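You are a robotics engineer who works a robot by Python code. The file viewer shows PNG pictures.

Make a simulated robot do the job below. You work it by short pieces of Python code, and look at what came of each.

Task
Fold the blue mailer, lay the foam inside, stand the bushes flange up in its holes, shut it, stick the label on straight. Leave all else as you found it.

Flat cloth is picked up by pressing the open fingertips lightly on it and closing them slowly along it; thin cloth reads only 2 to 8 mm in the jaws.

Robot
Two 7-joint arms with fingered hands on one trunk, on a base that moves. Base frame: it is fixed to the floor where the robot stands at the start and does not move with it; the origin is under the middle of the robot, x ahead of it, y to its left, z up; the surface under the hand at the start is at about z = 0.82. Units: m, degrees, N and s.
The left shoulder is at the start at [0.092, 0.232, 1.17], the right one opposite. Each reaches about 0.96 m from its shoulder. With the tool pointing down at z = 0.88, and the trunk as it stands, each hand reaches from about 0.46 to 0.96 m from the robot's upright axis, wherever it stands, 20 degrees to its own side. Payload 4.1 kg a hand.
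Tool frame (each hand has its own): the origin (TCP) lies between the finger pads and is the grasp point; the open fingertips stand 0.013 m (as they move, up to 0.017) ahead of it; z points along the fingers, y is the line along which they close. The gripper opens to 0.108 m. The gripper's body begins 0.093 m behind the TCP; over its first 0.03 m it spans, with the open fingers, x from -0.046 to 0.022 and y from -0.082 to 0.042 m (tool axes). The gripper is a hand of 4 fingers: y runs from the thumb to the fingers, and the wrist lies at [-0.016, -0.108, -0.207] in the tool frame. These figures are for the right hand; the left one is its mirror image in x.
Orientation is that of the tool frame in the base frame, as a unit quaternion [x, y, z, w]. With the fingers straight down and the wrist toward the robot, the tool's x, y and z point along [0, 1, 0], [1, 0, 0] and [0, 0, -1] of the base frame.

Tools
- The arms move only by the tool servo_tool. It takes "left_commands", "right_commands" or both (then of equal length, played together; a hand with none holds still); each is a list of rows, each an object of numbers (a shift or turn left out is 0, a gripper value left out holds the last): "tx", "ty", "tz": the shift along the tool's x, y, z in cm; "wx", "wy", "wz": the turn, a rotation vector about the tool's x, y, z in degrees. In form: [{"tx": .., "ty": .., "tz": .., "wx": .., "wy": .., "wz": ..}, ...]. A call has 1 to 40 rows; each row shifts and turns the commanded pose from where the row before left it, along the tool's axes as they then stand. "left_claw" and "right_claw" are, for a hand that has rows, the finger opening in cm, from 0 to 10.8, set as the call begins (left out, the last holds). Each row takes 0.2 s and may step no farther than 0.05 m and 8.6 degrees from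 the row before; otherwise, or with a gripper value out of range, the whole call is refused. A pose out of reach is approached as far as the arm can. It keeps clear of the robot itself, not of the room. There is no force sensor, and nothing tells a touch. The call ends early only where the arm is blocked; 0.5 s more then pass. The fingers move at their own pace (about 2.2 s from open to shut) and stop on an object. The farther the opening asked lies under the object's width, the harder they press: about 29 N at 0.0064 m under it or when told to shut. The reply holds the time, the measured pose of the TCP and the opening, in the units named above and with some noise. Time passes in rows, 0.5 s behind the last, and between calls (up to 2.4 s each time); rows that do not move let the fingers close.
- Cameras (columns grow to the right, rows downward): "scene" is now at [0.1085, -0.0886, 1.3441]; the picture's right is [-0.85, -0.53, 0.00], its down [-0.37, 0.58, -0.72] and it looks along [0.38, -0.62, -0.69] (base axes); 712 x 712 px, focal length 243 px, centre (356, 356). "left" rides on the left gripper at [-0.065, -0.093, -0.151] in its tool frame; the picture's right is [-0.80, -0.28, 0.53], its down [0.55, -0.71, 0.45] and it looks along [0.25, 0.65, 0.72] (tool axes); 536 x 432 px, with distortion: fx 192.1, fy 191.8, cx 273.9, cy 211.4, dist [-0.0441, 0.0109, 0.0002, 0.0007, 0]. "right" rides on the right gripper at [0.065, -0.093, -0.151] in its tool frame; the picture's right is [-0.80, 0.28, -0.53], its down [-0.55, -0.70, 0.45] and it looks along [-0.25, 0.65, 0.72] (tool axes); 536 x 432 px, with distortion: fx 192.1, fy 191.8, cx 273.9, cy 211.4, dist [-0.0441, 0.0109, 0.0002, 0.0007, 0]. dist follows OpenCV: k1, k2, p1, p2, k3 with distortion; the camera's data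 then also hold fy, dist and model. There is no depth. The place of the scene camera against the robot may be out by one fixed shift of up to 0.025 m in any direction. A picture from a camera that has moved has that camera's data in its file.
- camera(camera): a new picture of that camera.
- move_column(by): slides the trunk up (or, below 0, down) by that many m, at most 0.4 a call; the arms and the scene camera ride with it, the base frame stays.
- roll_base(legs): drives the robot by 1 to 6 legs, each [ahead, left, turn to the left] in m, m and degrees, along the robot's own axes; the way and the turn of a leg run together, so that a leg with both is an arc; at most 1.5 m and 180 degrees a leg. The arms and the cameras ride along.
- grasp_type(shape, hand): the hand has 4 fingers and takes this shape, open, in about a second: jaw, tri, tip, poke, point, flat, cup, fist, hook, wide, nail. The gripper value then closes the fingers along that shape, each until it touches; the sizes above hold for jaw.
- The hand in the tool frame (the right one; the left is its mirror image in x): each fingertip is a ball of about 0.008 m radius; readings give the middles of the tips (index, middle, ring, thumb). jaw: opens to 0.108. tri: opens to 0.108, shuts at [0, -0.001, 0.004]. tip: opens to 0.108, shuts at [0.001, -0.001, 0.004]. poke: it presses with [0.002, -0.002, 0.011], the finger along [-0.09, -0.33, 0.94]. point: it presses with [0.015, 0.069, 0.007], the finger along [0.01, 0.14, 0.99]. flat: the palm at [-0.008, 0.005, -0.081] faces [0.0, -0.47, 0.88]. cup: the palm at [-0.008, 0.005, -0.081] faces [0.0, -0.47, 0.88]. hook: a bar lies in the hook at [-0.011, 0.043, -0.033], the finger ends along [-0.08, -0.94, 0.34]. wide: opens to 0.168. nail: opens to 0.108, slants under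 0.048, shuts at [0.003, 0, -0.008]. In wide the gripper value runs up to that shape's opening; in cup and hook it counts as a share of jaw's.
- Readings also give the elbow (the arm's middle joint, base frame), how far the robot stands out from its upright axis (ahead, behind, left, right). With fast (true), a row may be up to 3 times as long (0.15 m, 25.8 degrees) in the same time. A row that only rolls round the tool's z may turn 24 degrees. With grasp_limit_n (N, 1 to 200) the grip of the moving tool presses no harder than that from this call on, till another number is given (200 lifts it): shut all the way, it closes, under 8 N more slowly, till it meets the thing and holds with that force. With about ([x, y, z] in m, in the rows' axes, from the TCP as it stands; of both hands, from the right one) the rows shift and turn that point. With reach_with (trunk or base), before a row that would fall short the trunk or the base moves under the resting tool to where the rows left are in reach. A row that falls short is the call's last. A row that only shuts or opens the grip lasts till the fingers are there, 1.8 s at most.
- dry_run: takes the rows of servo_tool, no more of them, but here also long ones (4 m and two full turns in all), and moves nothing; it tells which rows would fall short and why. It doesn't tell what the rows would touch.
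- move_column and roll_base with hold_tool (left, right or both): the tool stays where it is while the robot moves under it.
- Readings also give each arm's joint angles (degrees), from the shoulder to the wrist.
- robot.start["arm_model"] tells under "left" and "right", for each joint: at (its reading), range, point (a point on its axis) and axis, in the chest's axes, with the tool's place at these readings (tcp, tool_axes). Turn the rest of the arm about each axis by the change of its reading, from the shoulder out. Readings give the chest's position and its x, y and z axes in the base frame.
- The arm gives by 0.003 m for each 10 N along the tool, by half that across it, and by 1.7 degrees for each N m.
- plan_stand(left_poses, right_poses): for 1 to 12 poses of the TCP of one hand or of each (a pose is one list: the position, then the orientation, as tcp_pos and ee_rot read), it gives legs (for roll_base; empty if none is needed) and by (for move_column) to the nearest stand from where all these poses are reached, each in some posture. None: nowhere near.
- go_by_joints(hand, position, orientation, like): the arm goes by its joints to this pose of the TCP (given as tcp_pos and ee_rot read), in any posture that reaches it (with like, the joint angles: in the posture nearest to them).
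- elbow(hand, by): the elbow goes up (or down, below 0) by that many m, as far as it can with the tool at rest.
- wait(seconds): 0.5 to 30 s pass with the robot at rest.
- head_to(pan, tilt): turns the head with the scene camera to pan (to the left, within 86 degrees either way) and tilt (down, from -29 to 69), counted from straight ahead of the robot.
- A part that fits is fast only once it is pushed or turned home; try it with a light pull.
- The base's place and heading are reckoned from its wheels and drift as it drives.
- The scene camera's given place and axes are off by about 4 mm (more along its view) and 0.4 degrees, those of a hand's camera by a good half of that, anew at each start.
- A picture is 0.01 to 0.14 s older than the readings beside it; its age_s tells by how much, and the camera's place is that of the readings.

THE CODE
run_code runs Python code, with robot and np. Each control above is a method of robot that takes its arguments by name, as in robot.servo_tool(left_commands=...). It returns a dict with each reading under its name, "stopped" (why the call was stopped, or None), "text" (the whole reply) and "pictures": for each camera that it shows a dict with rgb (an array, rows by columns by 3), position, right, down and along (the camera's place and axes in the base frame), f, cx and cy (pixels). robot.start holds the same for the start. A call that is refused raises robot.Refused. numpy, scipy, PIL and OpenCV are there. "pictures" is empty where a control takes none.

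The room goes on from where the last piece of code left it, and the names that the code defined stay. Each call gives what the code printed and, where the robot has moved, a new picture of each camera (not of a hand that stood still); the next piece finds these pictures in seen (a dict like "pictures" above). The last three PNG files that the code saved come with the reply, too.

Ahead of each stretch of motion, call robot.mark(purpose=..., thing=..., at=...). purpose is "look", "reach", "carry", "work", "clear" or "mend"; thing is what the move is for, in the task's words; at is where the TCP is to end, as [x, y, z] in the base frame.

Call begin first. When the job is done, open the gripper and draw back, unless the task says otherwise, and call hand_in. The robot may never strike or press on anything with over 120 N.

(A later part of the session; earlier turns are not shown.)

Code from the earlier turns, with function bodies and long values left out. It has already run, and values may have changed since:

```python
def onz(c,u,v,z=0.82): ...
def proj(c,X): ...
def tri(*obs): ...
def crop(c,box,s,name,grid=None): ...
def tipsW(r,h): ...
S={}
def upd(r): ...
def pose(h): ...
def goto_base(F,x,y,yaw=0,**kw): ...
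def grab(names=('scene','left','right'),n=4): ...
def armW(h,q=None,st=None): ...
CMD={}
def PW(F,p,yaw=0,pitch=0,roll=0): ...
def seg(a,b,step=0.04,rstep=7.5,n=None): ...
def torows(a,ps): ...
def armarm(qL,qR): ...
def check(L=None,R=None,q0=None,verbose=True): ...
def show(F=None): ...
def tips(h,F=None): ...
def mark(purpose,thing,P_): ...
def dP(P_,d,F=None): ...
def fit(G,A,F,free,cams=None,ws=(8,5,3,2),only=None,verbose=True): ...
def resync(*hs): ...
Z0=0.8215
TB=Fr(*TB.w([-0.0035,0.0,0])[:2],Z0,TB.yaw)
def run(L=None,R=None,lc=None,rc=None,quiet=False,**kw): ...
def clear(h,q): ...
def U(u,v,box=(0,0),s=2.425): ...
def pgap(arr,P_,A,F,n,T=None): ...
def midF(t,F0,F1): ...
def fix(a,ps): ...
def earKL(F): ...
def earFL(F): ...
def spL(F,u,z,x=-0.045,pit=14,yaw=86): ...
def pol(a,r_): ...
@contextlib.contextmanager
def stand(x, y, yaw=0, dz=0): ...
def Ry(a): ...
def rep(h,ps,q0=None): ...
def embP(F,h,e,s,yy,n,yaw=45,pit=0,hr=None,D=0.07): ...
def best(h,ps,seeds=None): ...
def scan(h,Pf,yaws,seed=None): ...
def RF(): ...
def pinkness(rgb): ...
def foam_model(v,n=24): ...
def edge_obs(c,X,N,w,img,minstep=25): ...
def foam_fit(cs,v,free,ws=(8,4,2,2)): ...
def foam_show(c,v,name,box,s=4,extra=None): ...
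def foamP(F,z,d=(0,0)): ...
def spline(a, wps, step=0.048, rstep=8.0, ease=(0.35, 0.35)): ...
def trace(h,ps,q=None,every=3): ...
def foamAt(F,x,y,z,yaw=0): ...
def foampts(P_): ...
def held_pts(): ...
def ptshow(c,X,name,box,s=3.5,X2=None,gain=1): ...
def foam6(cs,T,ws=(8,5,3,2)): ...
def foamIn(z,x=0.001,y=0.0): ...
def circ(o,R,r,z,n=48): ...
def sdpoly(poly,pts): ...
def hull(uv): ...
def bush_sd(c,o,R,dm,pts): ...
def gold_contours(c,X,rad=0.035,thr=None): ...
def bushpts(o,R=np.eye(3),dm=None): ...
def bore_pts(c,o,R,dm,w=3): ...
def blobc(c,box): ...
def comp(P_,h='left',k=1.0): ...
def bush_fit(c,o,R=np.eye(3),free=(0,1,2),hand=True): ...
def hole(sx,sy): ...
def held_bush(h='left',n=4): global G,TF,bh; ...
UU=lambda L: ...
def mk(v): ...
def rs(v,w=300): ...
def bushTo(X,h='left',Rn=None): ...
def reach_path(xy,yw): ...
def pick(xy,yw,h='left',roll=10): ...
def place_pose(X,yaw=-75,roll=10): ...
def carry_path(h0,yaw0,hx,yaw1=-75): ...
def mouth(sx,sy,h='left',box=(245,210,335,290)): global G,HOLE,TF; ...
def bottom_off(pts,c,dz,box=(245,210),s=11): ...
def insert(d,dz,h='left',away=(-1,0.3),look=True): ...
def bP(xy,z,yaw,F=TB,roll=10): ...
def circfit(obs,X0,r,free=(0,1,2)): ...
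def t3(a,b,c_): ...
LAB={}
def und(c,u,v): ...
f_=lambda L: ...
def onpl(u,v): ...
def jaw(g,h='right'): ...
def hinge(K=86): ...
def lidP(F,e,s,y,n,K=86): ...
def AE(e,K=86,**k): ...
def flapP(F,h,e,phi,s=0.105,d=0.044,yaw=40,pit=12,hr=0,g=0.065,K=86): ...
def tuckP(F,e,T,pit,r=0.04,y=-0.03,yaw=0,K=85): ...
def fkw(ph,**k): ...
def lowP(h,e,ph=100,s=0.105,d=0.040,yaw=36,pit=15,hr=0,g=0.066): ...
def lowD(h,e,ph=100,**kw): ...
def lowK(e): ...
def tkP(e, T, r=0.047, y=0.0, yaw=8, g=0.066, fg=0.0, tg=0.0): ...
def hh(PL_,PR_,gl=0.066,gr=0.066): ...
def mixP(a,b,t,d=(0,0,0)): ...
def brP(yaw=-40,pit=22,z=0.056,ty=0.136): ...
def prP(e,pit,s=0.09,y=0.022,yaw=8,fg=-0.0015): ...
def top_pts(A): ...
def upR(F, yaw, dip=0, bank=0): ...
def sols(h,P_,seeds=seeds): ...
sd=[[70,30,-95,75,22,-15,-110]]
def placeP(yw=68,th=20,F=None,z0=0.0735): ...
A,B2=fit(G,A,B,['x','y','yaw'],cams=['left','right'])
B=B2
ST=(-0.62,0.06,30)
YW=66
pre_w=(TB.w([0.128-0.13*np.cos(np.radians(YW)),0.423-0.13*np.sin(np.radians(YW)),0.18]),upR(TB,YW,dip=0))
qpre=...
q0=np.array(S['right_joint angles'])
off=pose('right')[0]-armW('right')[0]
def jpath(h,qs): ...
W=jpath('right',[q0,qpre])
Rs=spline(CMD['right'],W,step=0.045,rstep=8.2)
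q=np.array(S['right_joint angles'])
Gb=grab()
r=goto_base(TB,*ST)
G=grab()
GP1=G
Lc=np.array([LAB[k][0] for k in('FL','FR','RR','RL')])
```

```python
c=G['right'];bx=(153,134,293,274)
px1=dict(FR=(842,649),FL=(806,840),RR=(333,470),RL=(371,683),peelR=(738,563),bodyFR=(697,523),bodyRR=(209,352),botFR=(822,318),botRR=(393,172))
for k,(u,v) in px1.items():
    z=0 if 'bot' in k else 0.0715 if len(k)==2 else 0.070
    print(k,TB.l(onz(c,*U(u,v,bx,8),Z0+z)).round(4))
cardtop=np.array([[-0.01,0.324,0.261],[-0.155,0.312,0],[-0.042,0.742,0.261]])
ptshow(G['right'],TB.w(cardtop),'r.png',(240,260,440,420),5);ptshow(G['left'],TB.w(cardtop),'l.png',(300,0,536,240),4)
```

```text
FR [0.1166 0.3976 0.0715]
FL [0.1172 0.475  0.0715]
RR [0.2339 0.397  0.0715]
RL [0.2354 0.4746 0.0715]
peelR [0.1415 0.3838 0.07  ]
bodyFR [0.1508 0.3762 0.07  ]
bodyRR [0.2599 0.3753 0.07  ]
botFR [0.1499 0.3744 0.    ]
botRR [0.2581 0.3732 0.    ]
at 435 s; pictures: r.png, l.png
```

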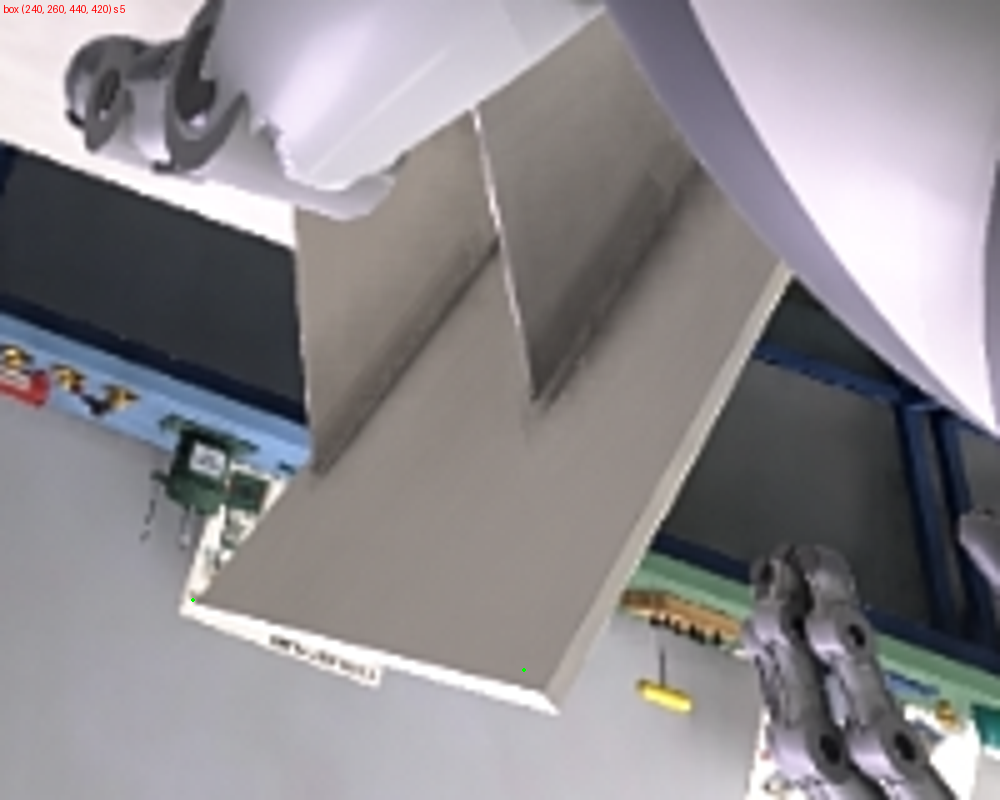

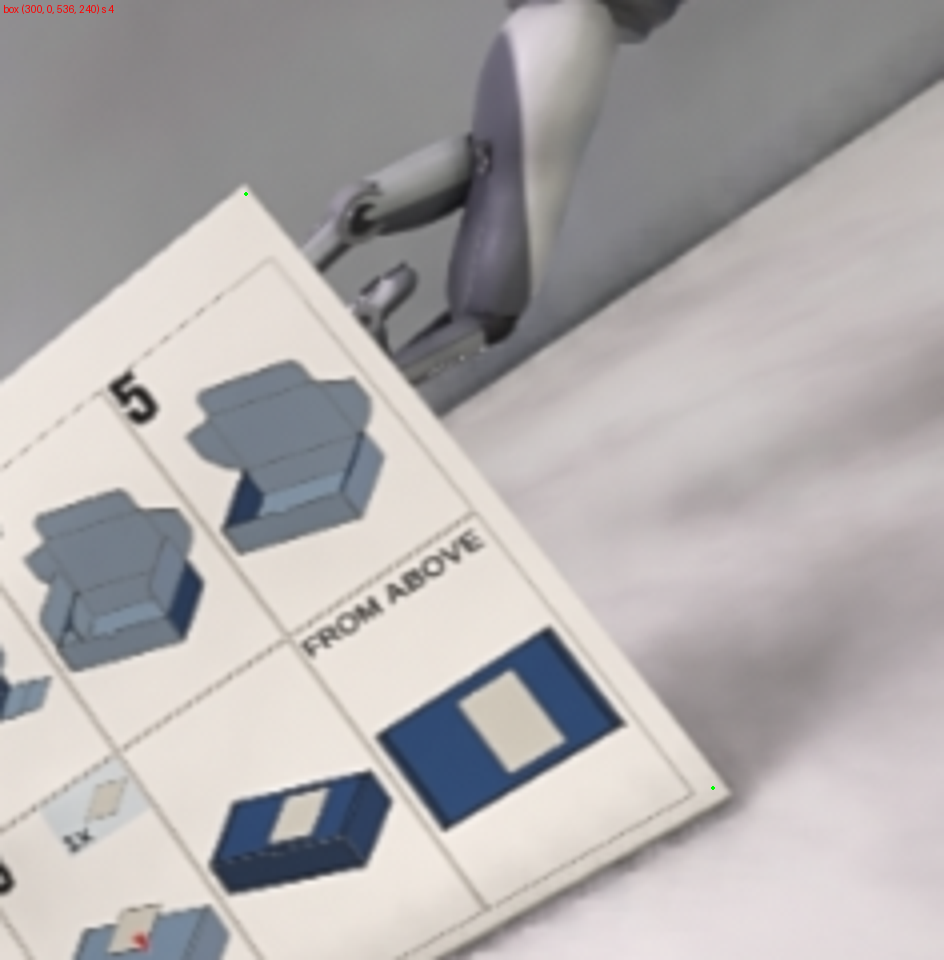

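```python
PIN=np.array([0.0,-0.001,0.004])
def labP(p,back=0,up=0,yw=YW): R=upR(TB,yw);return TB.w(p)-R@PIN-R[:,2]*back+[0,0,up],R
gp=[0.127,0.4255,0.0725]
Rs=spline(CMD['right'],[labP(gp,0.09,0.04),labP(gp,0.055,0.002)],step=0.03,rstep=6,ease=(0.35,0.3))
R2=Rs+seg(Rs[-1],labP(gp),step=0.012)
trace('right',R2,every=1);print(robot.dry_run(right_commands=torows(CMD['right'],R2))['text'][:400])
```

```text
0 [0.08 0.31 0.17] e 0.000 mg 24 [0.078 0.268 0.091] elbow [-0.04 -0.1   0.52] [  77.   48. -123.   85.  -51.  -20.  -24.]
1 [0.08 0.32 0.15] e 0.000 mg 27 [0.082 0.266 0.076] elbow [-0.04 -0.09  0.5 ] [  74.   47. -120.   82.  -51.  -19.  -26.]
2 [0.08 0.33 0.13] e 0.000 mg 31 [0.081 0.262 0.054] elbow [-0.04 -0.09  0.47] [  70.   45. -116.   77.  -53.  -17.  -26.]
3 [0.09 0.34 0.11] e 0.000 mg 36 [0.08  0.257 0.031] elbow [-0.05 -0.08  0.44] [  66.   42. -111.   71.  -57.  -13.  -26.]
4 [0.1  0.36 0.09] e 0.000 mg 43 [0.081 0.251 0.015] elbow [-0.06 -0.08  0.41] [  61.   39. -104.   65.  -63.   -9.  -25.]
5 [0.1  0.37 0.08] e 0.000 mg 51 [0.078 0.247 0.005] elbow [-0.07 -0.08  0.39] [ 57.  37. -96.  60. -69.  -4. -25.]
6 [0.1  0.37 0.07] e 0.000 mg 55 [ 0.077  0.244 -0.002] elbow [-0.08 -0.08  0.37] [ 54.  35. -88.  57. -73.  -0. -27.]
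7 [0.11 0.38 0.07] e 0.000 mg 52 [ 0.072  0.239 -0.002] elbow [-0.09 -0.07  0.35] [ 52.  33. -83.  54. -74.   3. -30.]
8 [0.11 0.39 0.07] e 0.000 mg 49 [ 0.068  0.235 -0.002] elbow [-0.1  -0.06  0.34] [ 50.  31. -78.  51. -73.   5. -35.]
9 [0.12 0.4  0.07] e 0.000 mg 46 [ 0.064  0.23  -0.003] elbow [-0.11 -0.05  0.33] [ 49.  29. -74.  48. -73.   7. -39.]
10 [0.12 0.41 0.07] e 0.000 mg 43 [ 0.058  0.226 -0.003] elbow [-0.12 -0.04  0.32] [ 49.  26. -71.  45. -71.   9. -43.]
11 [0.13 0.42 0.07] e 0.000 mg 40 [ 0.053  0.222 -0.004] elbow [-0.12 -0.03  0.32] [ 48.  24. -68.  42. -70.  10. -48.]
every row is in reach
right fingertips at the last pose, as now bent (base frame): [[0.668, -0.223, 0.87], [0.626, -0.26, 0.897], [0.607, -0.256, 0.9], [0.666, -0.223, 0.92]]
at 435 s; pictures: scene
```

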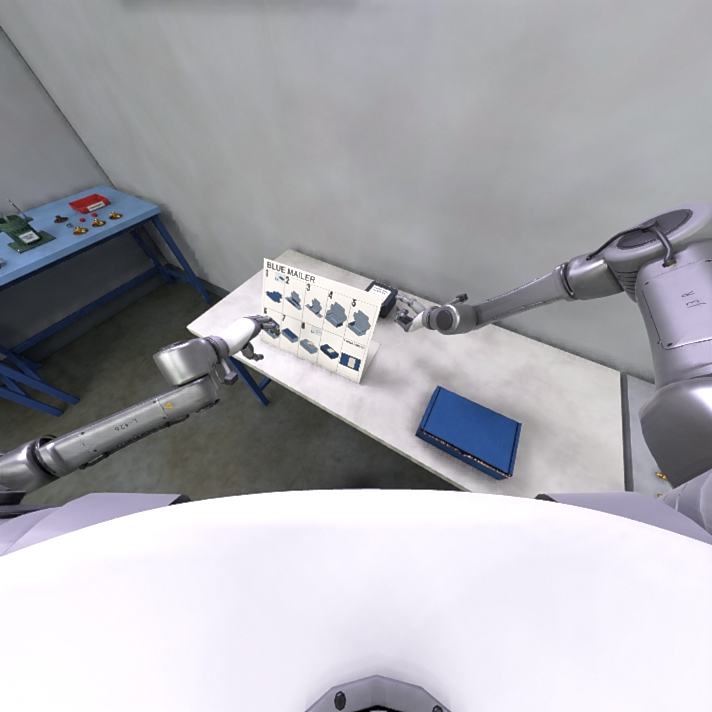

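```python
mark('reach','label',labP(gp));run(None,Rs,quiet=True);show(TB)
G=grab();GP2=G;c2=G['right']
pts=TB.w(np.array([[0.1166,0.3976,0.0715],[0.1172,0.475,0.0715],[0.2339,0.397,0.0715],[0.2354,0.4746,0.0715],[0.1415,0.3838,0.07],[0.1508,0.3762,0.07],[0.2599,0.3753,0.07],[0.1499,0.3744,0]]))
print(proj(c2,pts).round(1));ptshow(c2,pts,'r.png',(130,160,310,310),6.5)
```

```text
left jaw gap 0.0675 tcp [-0.2723  0.5581  0.1806] err mm [-0.8 -0.  -0.5] rot [0. 0. 0.] q [7, 62, -41, 125, 2, -31, 54] card 0.161
right tip gap 0.0336 tcp [0.1054 0.3734 0.073 ] err mm [ 2.4  1.8 -0.5] rot [ 0.  -0.2  0.1] q [63, 34, -103, 56, -95, -5, 9] card 0.077
[[258.2 256.6]
 [252.1 281.4]
 [160.9 221.1]
 [175.3 252.7]
 [237.5 241.4]
 [229.1 234.5]
 [134.6 200.1]
 [254.1 189.8]]
at 438 s; pictures: scene, right, r.png
```

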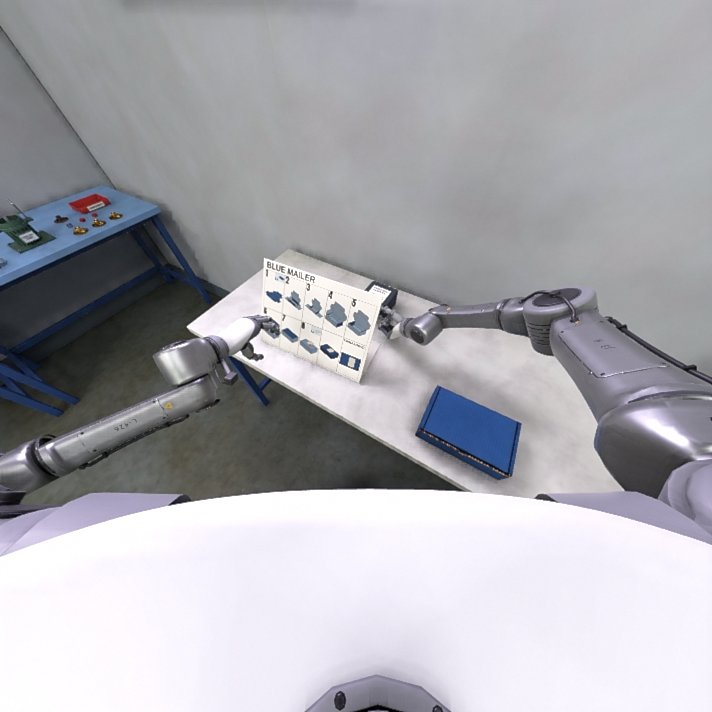

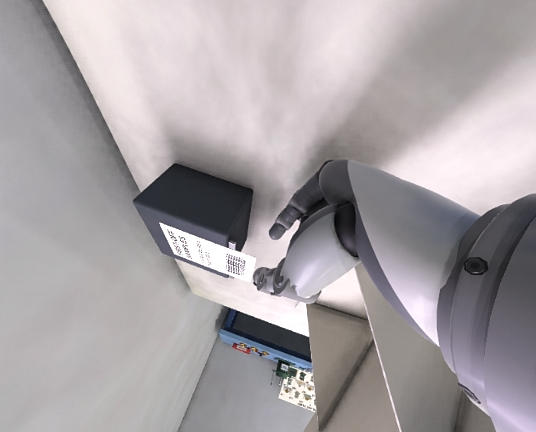

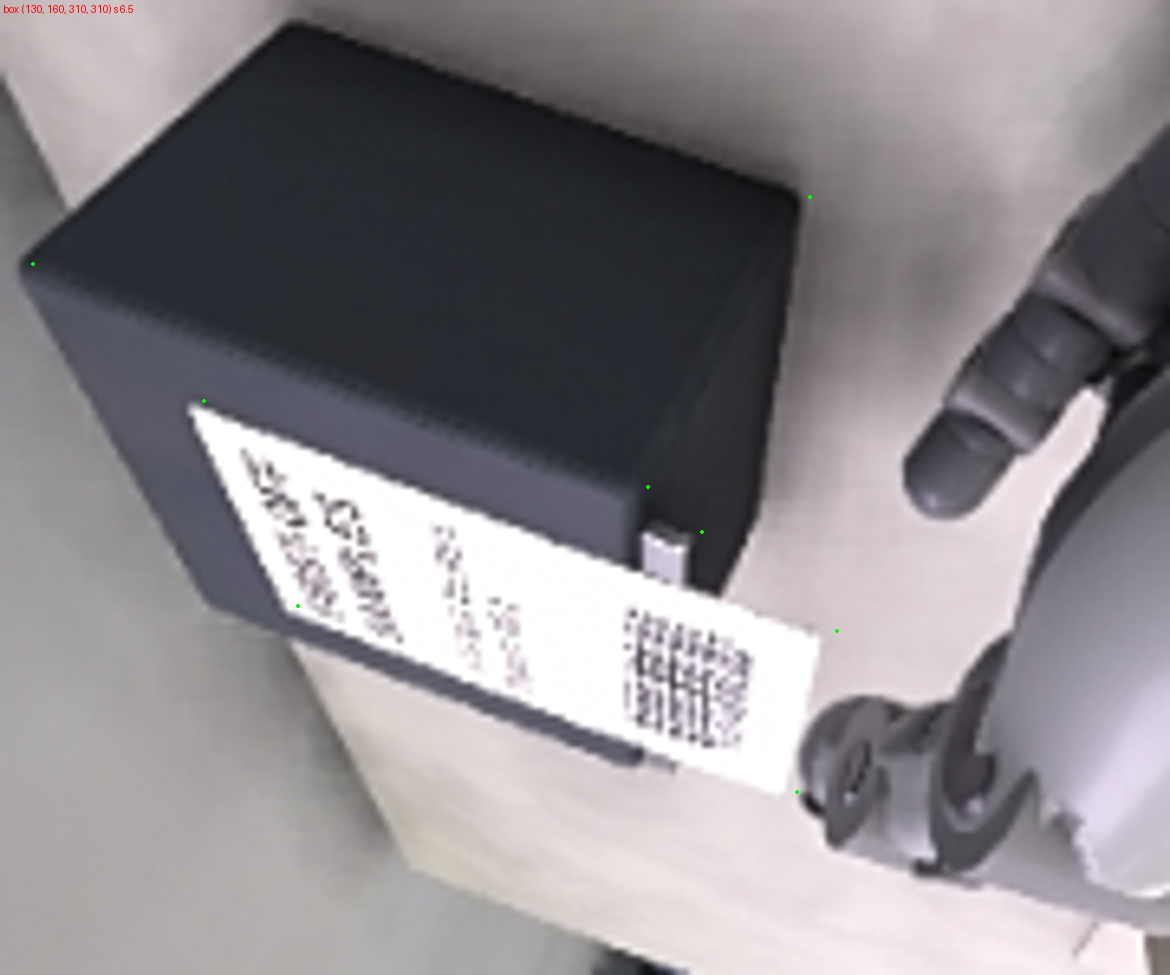

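```python
bx2=(130,160,310,310)
px2=dict(FR=(821,636),FL=(785,797),RR=(188,404),RL=(287,611),peelR=(690,537),bodyFR=(635,492),bodyRR=(20,262),botFR=(802,196),botRR=(293,20))
for k in px2:
    X,e=tri((GP1['right'],*U(*px1[k],bx,8)),(c2,*U(*px2[k],bx2,6.5)));print(k,TB.l(X).round(4),e,TB.l(onz(c2,*U(*px2[k],bx2,6.5),Z0+(0 if 'bot' in k else 0.0725))).round(4))
r=upd(robot.camera(camera='right'));show(TB);print(tips('right',TB).round(4));print(S['chest position'],S['trunk travel left (down, up)'])
R2=seg(CMD['right'],labP(gp),step=0.012);trace('right',R2,every=1)
```

```text
FR [0.1173 0.3942 0.0745] [0.8, 1.2] [0.1188 0.3991 0.0725]
FL [0.1179 0.4707 0.0745] [0.6, 0.9] [0.1194 0.4773 0.0725]
RR [0.2295 0.389  0.0774] [0.4, 0.6] [0.2368 0.3983 0.0725]
RL [0.2318 0.466  0.0765] [0.3, 0.4] [0.238  0.4772 0.0725]
peelR [0.1411 0.3793 0.0739] [0.5, 0.8] [0.1425 0.382  0.0725]
bodyFR [0.1499 0.371  0.0744] [0.5, 0.8] [0.1517 0.3744 0.0725]
bodyRR [0.2566 0.3704 0.0737] [0.4, 0.6] [0.2587 0.3719 0.0725]
botFR [0.1503 0.3733 0.0015] [0.4, 0.6] [0.1515 0.3749 0.    ]
botRR [0.255  0.3687 0.0047] [0.3, 0.4] [0.2595 0.3729 0.    ]
left jaw gap 0.0675 tcp [-0.2723  0.5581  0.1806] err mm [-0.8 -0.  -0.5] rot [0. 0. 0.] q [7, 62, -41, 125, 2, -31, 54] card 0.161
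right tip gap 0.0336 tcp [0.1054 0.3734 0.073 ] err mm [ 2.4  1.8 -0.5] rot [ 0.  -0.2  0.1] q [63, 34, -103, 56, -95, -5, 9] card 0.077
[[0.1067 0.3769 0.0492]
 [0.076  0.3309 0.0766]
 [0.0553 0.3302 0.0798]
 [0.1048 0.3777 0.0992]]
[-0.1399, -0.3864, 1.3625] [-0.87, 0.07]
0 [0.11 0.38 0.07] e 0.000 mg 42 [ 0.072  0.242 -0.003] elbow [-0.07 -0.03  0.41] [  65.   33. -105.   54.  -97.   -5.   14.]
1 [0.11 0.39 0.07] e 0.000 mg 37 [ 0.068  0.237 -0.003] elbow [-0.07 -0.01  0.42] [  67.   30. -110.   51. -101.   -7.   23.]
2 [0.12 0.4  0.07] e 0.000 mg 33 [ 0.065  0.233 -0.003] elbow [-0.07  0.01  0.43] [  70.   27. -114.   48. -104.   -8.   31.]
3 [0.12 0.41 0.07] e 0.000 mg 29 [ 0.058  0.228 -0.004] elbow [-0.08  0.03  0.43] [  71.   25. -118.   45. -107.   -9.   38.]
4 [0.13 0.42 0.07] e 0.000 mg 26 [ 0.053  0.224 -0.004] elbow [-0.09  0.05  0.43] [  73.   22. -121.   42. -110.  -10.   46.]
at 438 s; pictures: none, as the robot has not moved
```

```python
gp=[0.129,0.425,0.0735]
Pg=comp(labP(gp),'right',0.8)
R2=spline(CMD['right'],[Pg],step=0.015,ease=(0.4,0.25));print(len(R2))
run(None,R2,quiet=True);show(TB);print(tips('right',TB).round(4))
G=grab(('scene','right'));GP3=G;c3=G['right']
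pts=TB.w(np.array([[0.1185,0.397,0.0735],[0.119,0.474,0.0735],[0.2355,0.397,0.0735],[0.2365,0.474,0.0735],[0.142,0.382,0.0725],[0.1515,0.3744,0.0725],[0.1515,0.3749,0]]))
ptshow(c3,pts,'r.png',(130,150,330,310),6,X2=tipsW(S,'right'))
```

```text
6
left jaw gap 0.0675 tcp [-0.2725  0.5581  0.1804] err mm [-1.  -0.1 -0.7] rot [ 0.  -0.   0.2] q [7, 62, -41, 124, 2, -31, 54] card 0.161
right tip gap 0.0336 tcp [0.1246 0.4205 0.0732] err mm [-0.8  0.6  0.3] rot [ 0.  -0.1  0.2] q [74, 22, -124, 42, -107, -11, 45] card 0.053
[[0.1259 0.424  0.0494]
 [0.0952 0.378  0.0768]
 [0.0745 0.3773 0.0801]
 [0.1241 0.4248 0.0994]]
at 440 s; pictures: scene, right, r.png
```

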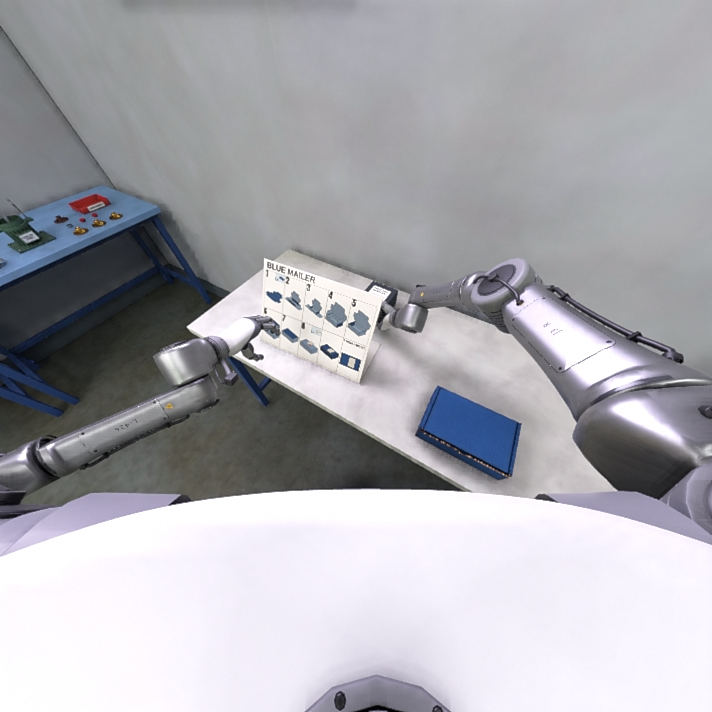

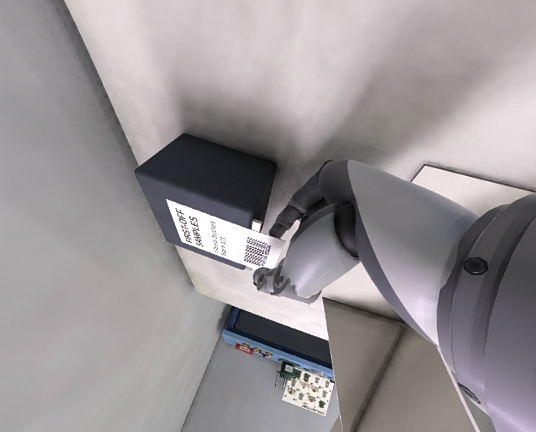

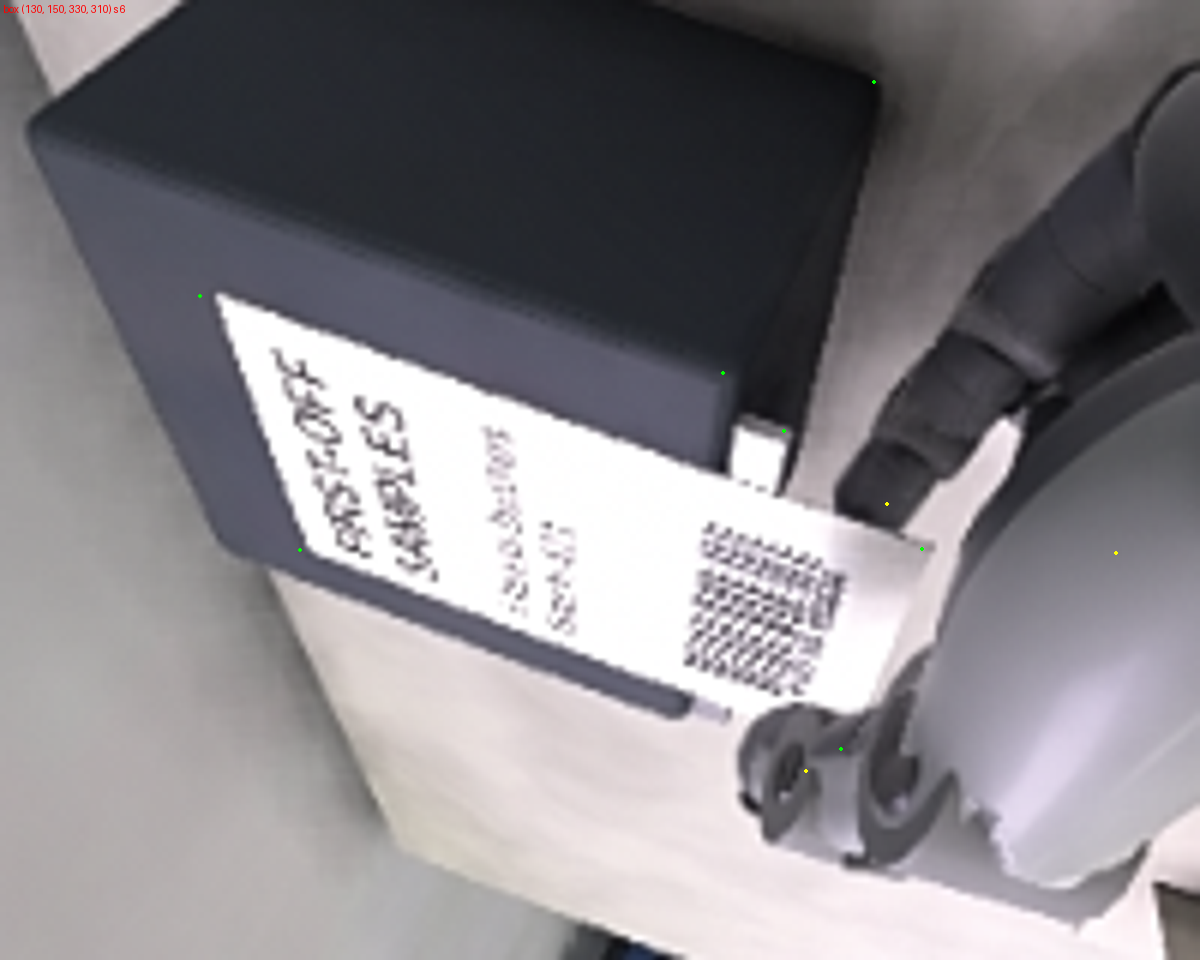

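```python
Pg2=dP(CMD['right'],(0.002,0,0),TB)
run(None,[Pg2]*5,rc=0,quiet=True);show(TB);print(tips('right',TB).round(4),np.round(S['right_fingertips'],4))
G=grab(('scene','right'));GP4=G;c4=G['right']
ptshow(c4,pts,'r.png',(130,150,330,310),6,X2=tipsW(S,'right'))
```

```text
left jaw gap 0.0675 tcp [-0.2725  0.5582  0.1803] err mm [-1.   0.  -0.8] rot [ 0.  -0.   0.2] q [7, 62, -41, 124, 2, -31, 54] card 0.161
right tip gap 0.0026 tcp [0.1259 0.4206 0.0731] err mm [-1.5  0.8  0.2] rot [ 0.  -0.1  0.2] q [74, 21, -125, 41, -108, -12, 47] card 0.055
[[0.1292 0.4253 0.0662]
 [0.0965 0.3781 0.0767]
 [0.0758 0.3774 0.08  ]
 [0.1275 0.4235 0.0852]] [[ 0.0011  0.0069  0.0056]
 [-0.0097 -0.0036 -0.0508]
 [-0.0284 -0.0068 -0.0598]
 [ 0.0002 -0.0121  0.0032]]
at 442 s; pictures: scene, right, r.png
```

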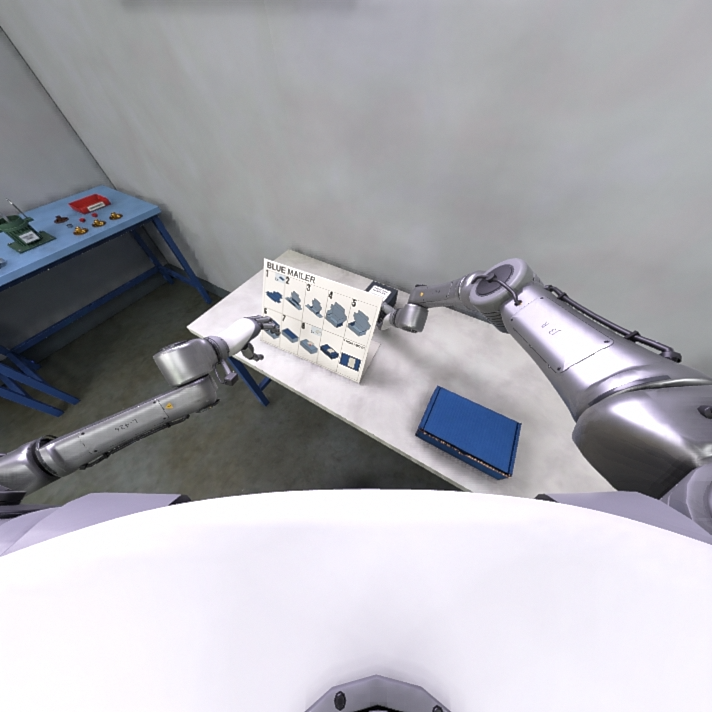

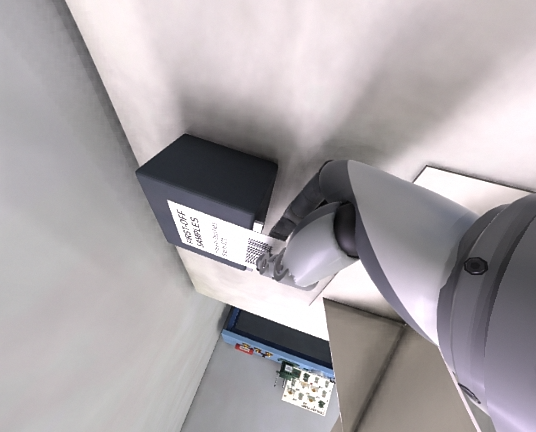

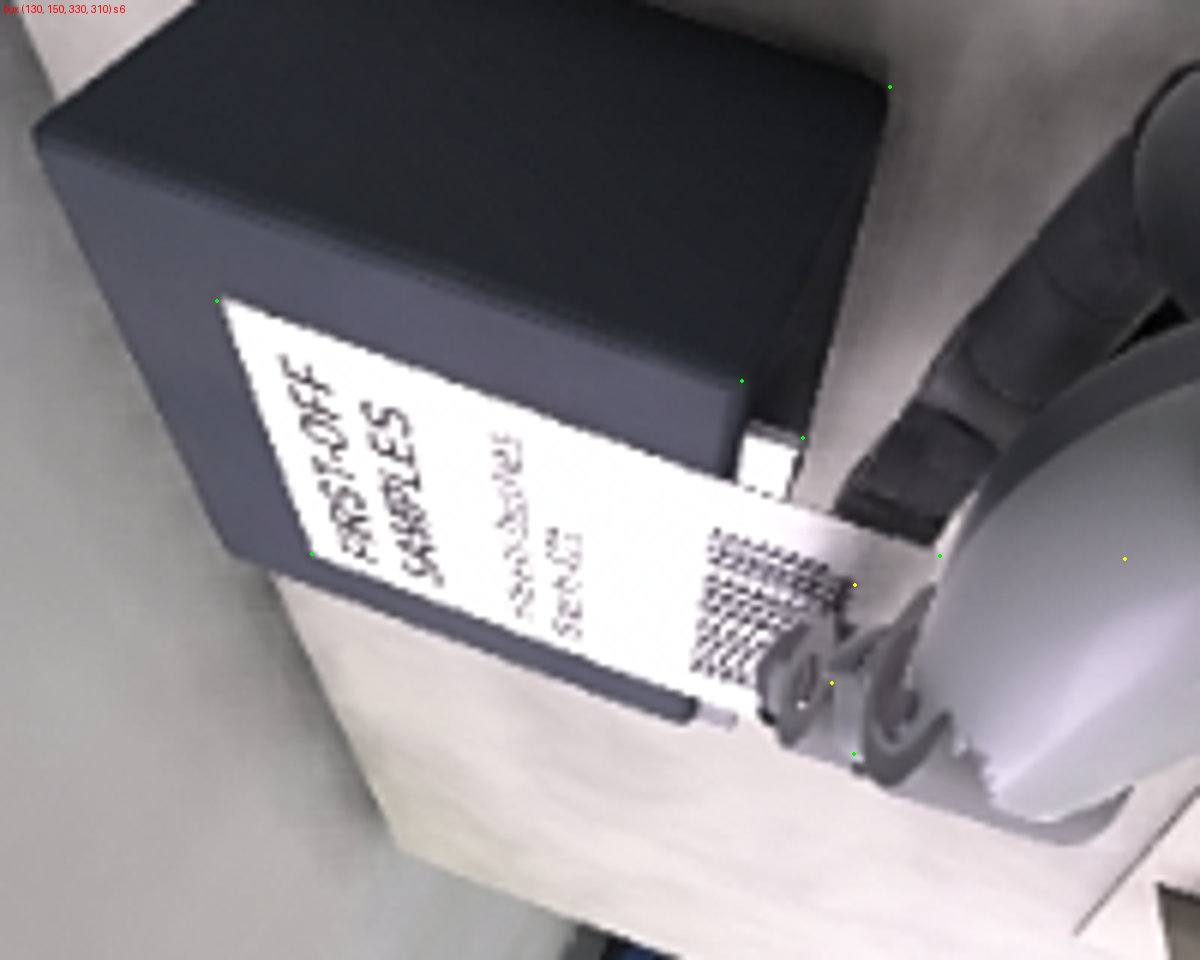

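```python
r=upd(robot.camera(camera='right'));print(S['right_finger_gap'],np.round(S['right_fingertips'],4))
P0=CMD['right']
Rs=[dP(P0,d,TB) for d in[(0,0,0),(-0.001,0,0.001),(-0.003,0,0.003),(-0.006,0,0.007),(-0.010,-0.001,0.012),(-0.014,-0.003,0.019),(-0.017,-0.005,0.026)]]
mark('carry','label',placeP(YW));run(None,Rs,quiet=True);show(TB);print(np.round(S['right_fingertips'],4))
G=grab(('scene','right'));GP5=G;c5=G['right']
ptshow(c5,pts,'r.png',(110,130,330,310),5.5,X2=tipsW(S,'right'));crop(G['scene'],(350,270,430,340),12,'s.png')
```

```text
0.0026 [[ 0.0011  0.0069  0.0056]
 [-0.0097 -0.0036 -0.0508]
 [-0.0284 -0.0068 -0.0598]
 [ 0.0002 -0.0121  0.0032]]
left jaw gap 0.0675 tcp [-0.2725  0.5581  0.1804] err mm [-1.  -0.1 -0.7] rot [ 0.  -0.   0.2] q [7, 62, -41, 124, 2, -31, 54] card 0.161
right tip gap 0.0 tcp [0.1106 0.4154 0.0991] err mm [0.1 0.6 0.2] rot [ 0.1 -0.2 -0.2] q [69, 30, -106, 52, -99, -3, 19] card 0.043
[[ 0.0016  0.0014  0.004 ]
 [-0.01   -0.0024 -0.063 ]
 [-0.0272 -0.0047 -0.0706]
 [ 0.0012 -0.0081  0.003 ]]
at 445 s; pictures: scene, right, r.png, s.png
```

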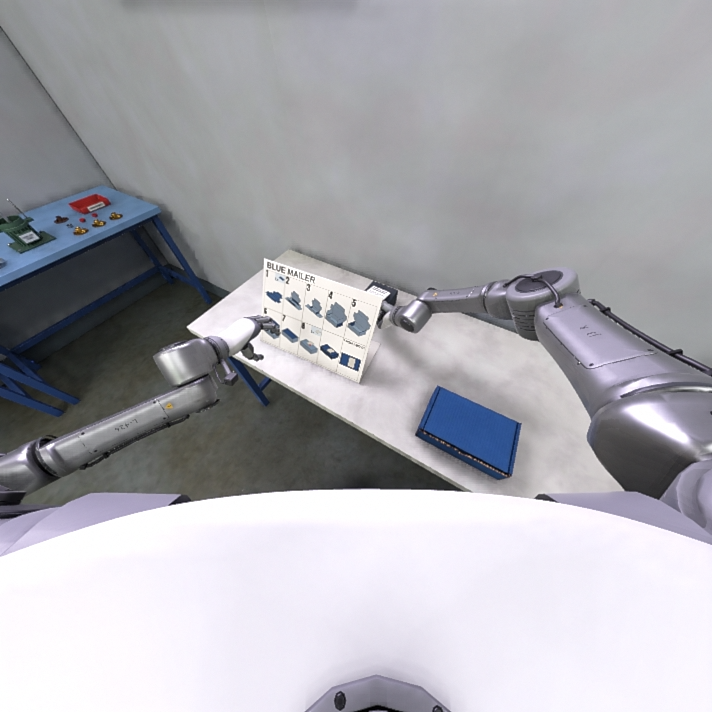

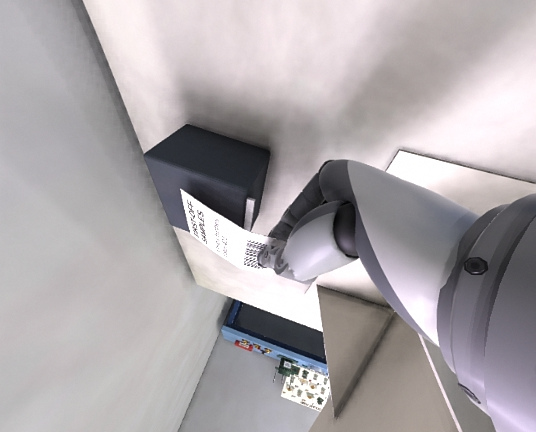

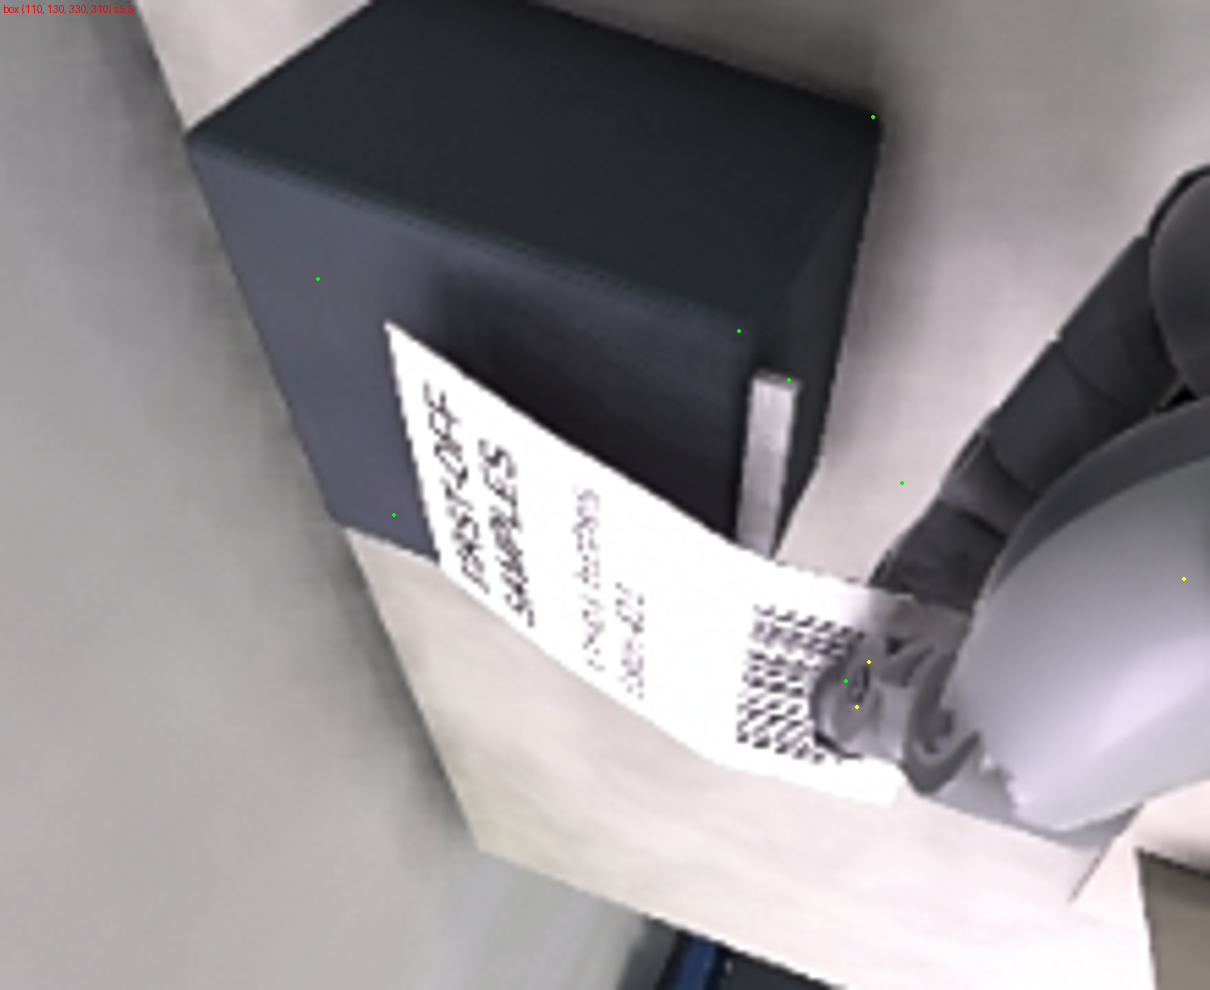

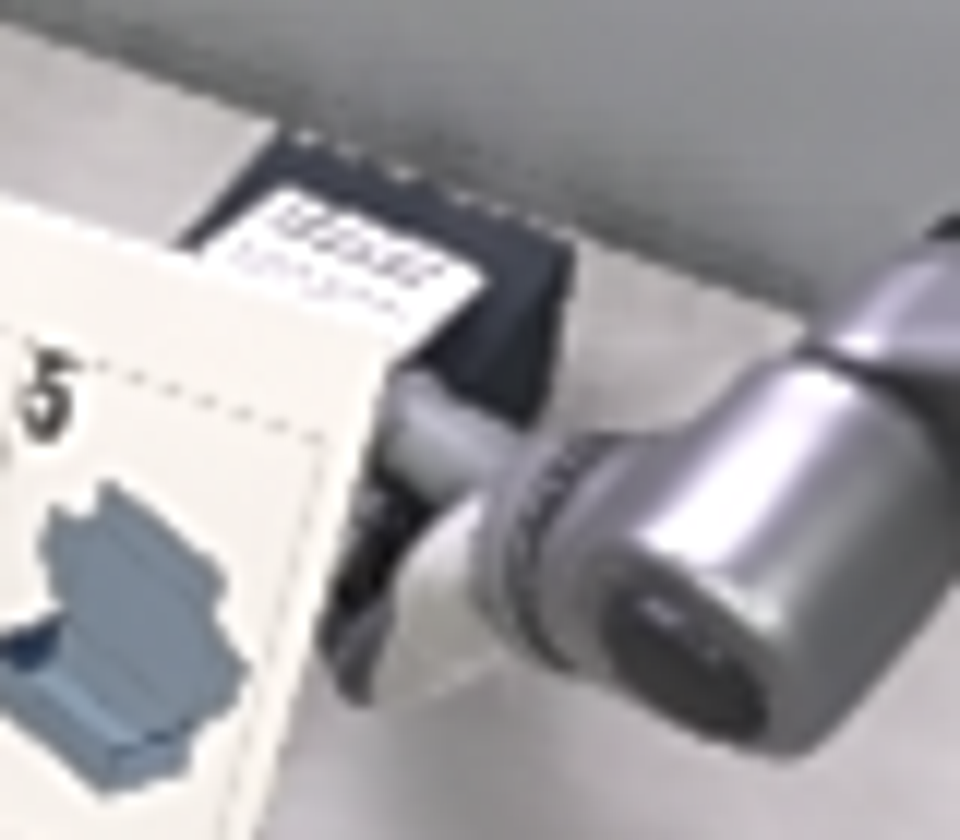

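```python
Pc=(TB.w([0.065,0.27,0.19]),upR(TB,YW))
Rs=spline(CMD['right'],[(TB.w([0.108,0.385,0.14]),Pc[1]),Pc],step=0.03,rstep=6,ease=(0.3,0.3))
q=trace('right',Rs,every=1)
ST2=(-0.82,-0.08,12)
for t in np.linspace(0,1,5):
    with stand(*(np.array([-0.616,0.058,30.2])*(1-t)+np.array(ST2)*t)): print(t,np.round(clear('right',q),3),np.round(clear('left',S['left_joint angles']),3),B.l(armW('right',q)[0]).round(2))
with stand(*ST2):
    p,R,_,_=armW('right',q);ps=spline((p,R),[dP(placeP(YW),(0,0,0.04)),placeP(YW)]);trace('right',ps,q=q,every=2);print(best('left',[PW(B,[0.04,-0.01,0.085],-40,20)]))
```

```text
0 [0.11 0.41 0.11] e 0.000 mg 46 [0.043 0.237 0.035] elbow [-0.07 -0.02  0.43] [  67.   32. -101.   55.  -98.   -0.   14.]
1 [0.11 0.4  0.12] e 0.000 mg 57 [0.044 0.237 0.049] elbow [-0.07 -0.05  0.41] [  61.   36.  -86.   59. -106.    7.   11.]
2 [0.11 0.38 0.14] e 0.000 mg 50 [0.05  0.239 0.067] elbow [-0.07 -0.08  0.41] [  59.   40.  -79.   66. -114.   12.   14.]
3 [0.1  0.36 0.16] e 0.000 mg 44 [0.057 0.244 0.084] elbow [-0.06 -0.11  0.41] [  56.   44.  -75.   72. -120.   16.   17.]
4 [0.1  0.34 0.17] e 0.000 mg 41 [0.068 0.252 0.097] elbow [-0.07 -0.14  0.42] [  54.   48.  -71.   79. -123.   19.   19.]
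5 [0.09 0.31 0.18] e 0.000 mg 38 [0.076 0.262 0.108] elbow [-0.07 -0.17  0.42] [  51.   51.  -68.   85. -126.   21.   20.]
6 [0.08 0.29 0.19] e 0.000 mg 37 [0.084 0.271 0.114] elbow [-0.08 -0.2   0.42] [  48.   54.  -65.   90. -127.   23.   21.]
7 [0.07 0.28 0.19] e 0.000 mg 36 [0.089 0.278 0.116] elbow [-0.08 -0.21  0.42] [  46.   56.  -63.   92. -128.   24.   21.]
8 [0.06 0.27 0.19] e 0.000 mg 35 [0.092 0.282 0.117] elbow [-0.09 -0.22  0.41] [  44.   57.  -62.   94. -129.   24.   21.]
0.0 [0.092 0.282 0.117] [0.161 0.603 0.236] [0.22 0.31 0.19]
0.25 [0.146 0.332 0.117] [0.176 0.614 0.237] [0.18 0.22 0.19]
0.5 [0.224 0.373 0.117] [0.193 0.629 0.239] [0.14 0.13 0.19]
0.75 [0.312 0.419 0.117] [0.212 0.645 0.24 ] [0.1  0.04 0.19]
1.0 [0.406 0.469 0.117] [0.234 0.665 0.243] [ 0.05 -0.05  0.19]
0 [-0.13 -0.08  0.19] e 0.000 mg 40 [0.402 0.487 0.123] elbow [-0.41 -0.52  0.42] [  45.   58.  -63.   96. -124.   24.   19.]
2 [-0.17 -0.07  0.18] e 0.000 mg 47 [0.392 0.531 0.119] elbow [-0.4  -0.52  0.44] [  50.   60.  -74.   97. -102.   19.    3.]
4 [-0.2  -0.06  0.15] e 0.000 mg 54 [0.384 0.512 0.096] elbow [-0.41 -0.51  0.41] [ 44.  57. -73.  90. -69.  26. -33.]
6 [-0.2  -0.06  0.11] e 0.000 mg 59 [0.377 0.51  0.055] elbow [-0.42 -0.5   0.37] [ 40.  53. -71.  85. -66.  27. -40.]
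('err 0.000 mg 39 card 0.256 wall 0.434 tab 0.142', array([ 47.,  16., -66.,  74.,  28., -26.,  25.]))
at 445 s; pictures: none, as the robot has not moved
```

```python
mark('carry','label',placeP(YW));run(None,Rs,quiet=True);show(TB);print(np.round(S['right_fingertips'],4))
G=grab();GP6=G
crop(G['right'],(130,140,330,310),6,'r.png');crop(G['scene'],(365,270,445,345),12,'s.png');crop(G['left'],(330,0,480,130),7,'l.png')
```

```text
left jaw gap 0.0675 tcp [-0.272   0.5578  0.1809] err mm [-0.5 -0.3 -0.2] rot [0.1 0.  0.2] q [7, 62, -41, 124, 2, -31, 54] card 0.161
right tip gap 0.0 tcp [0.0646 0.2708 0.1891] err mm [-0.4  0.8 -0.9] rot [ 0.1 -0.1 -0.1] q [47, 58, -65, 94, -132, 23, 26] card 0.091
[[ 0.0016  0.0014  0.004 ]
 [-0.01   -0.0024 -0.063 ]
 [-0.0272 -0.0047 -0.0706]
 [ 0.0019 -0.0074  0.0033]]
at 448 s; pictures: scene, right, r.png, s.png, l.png
```

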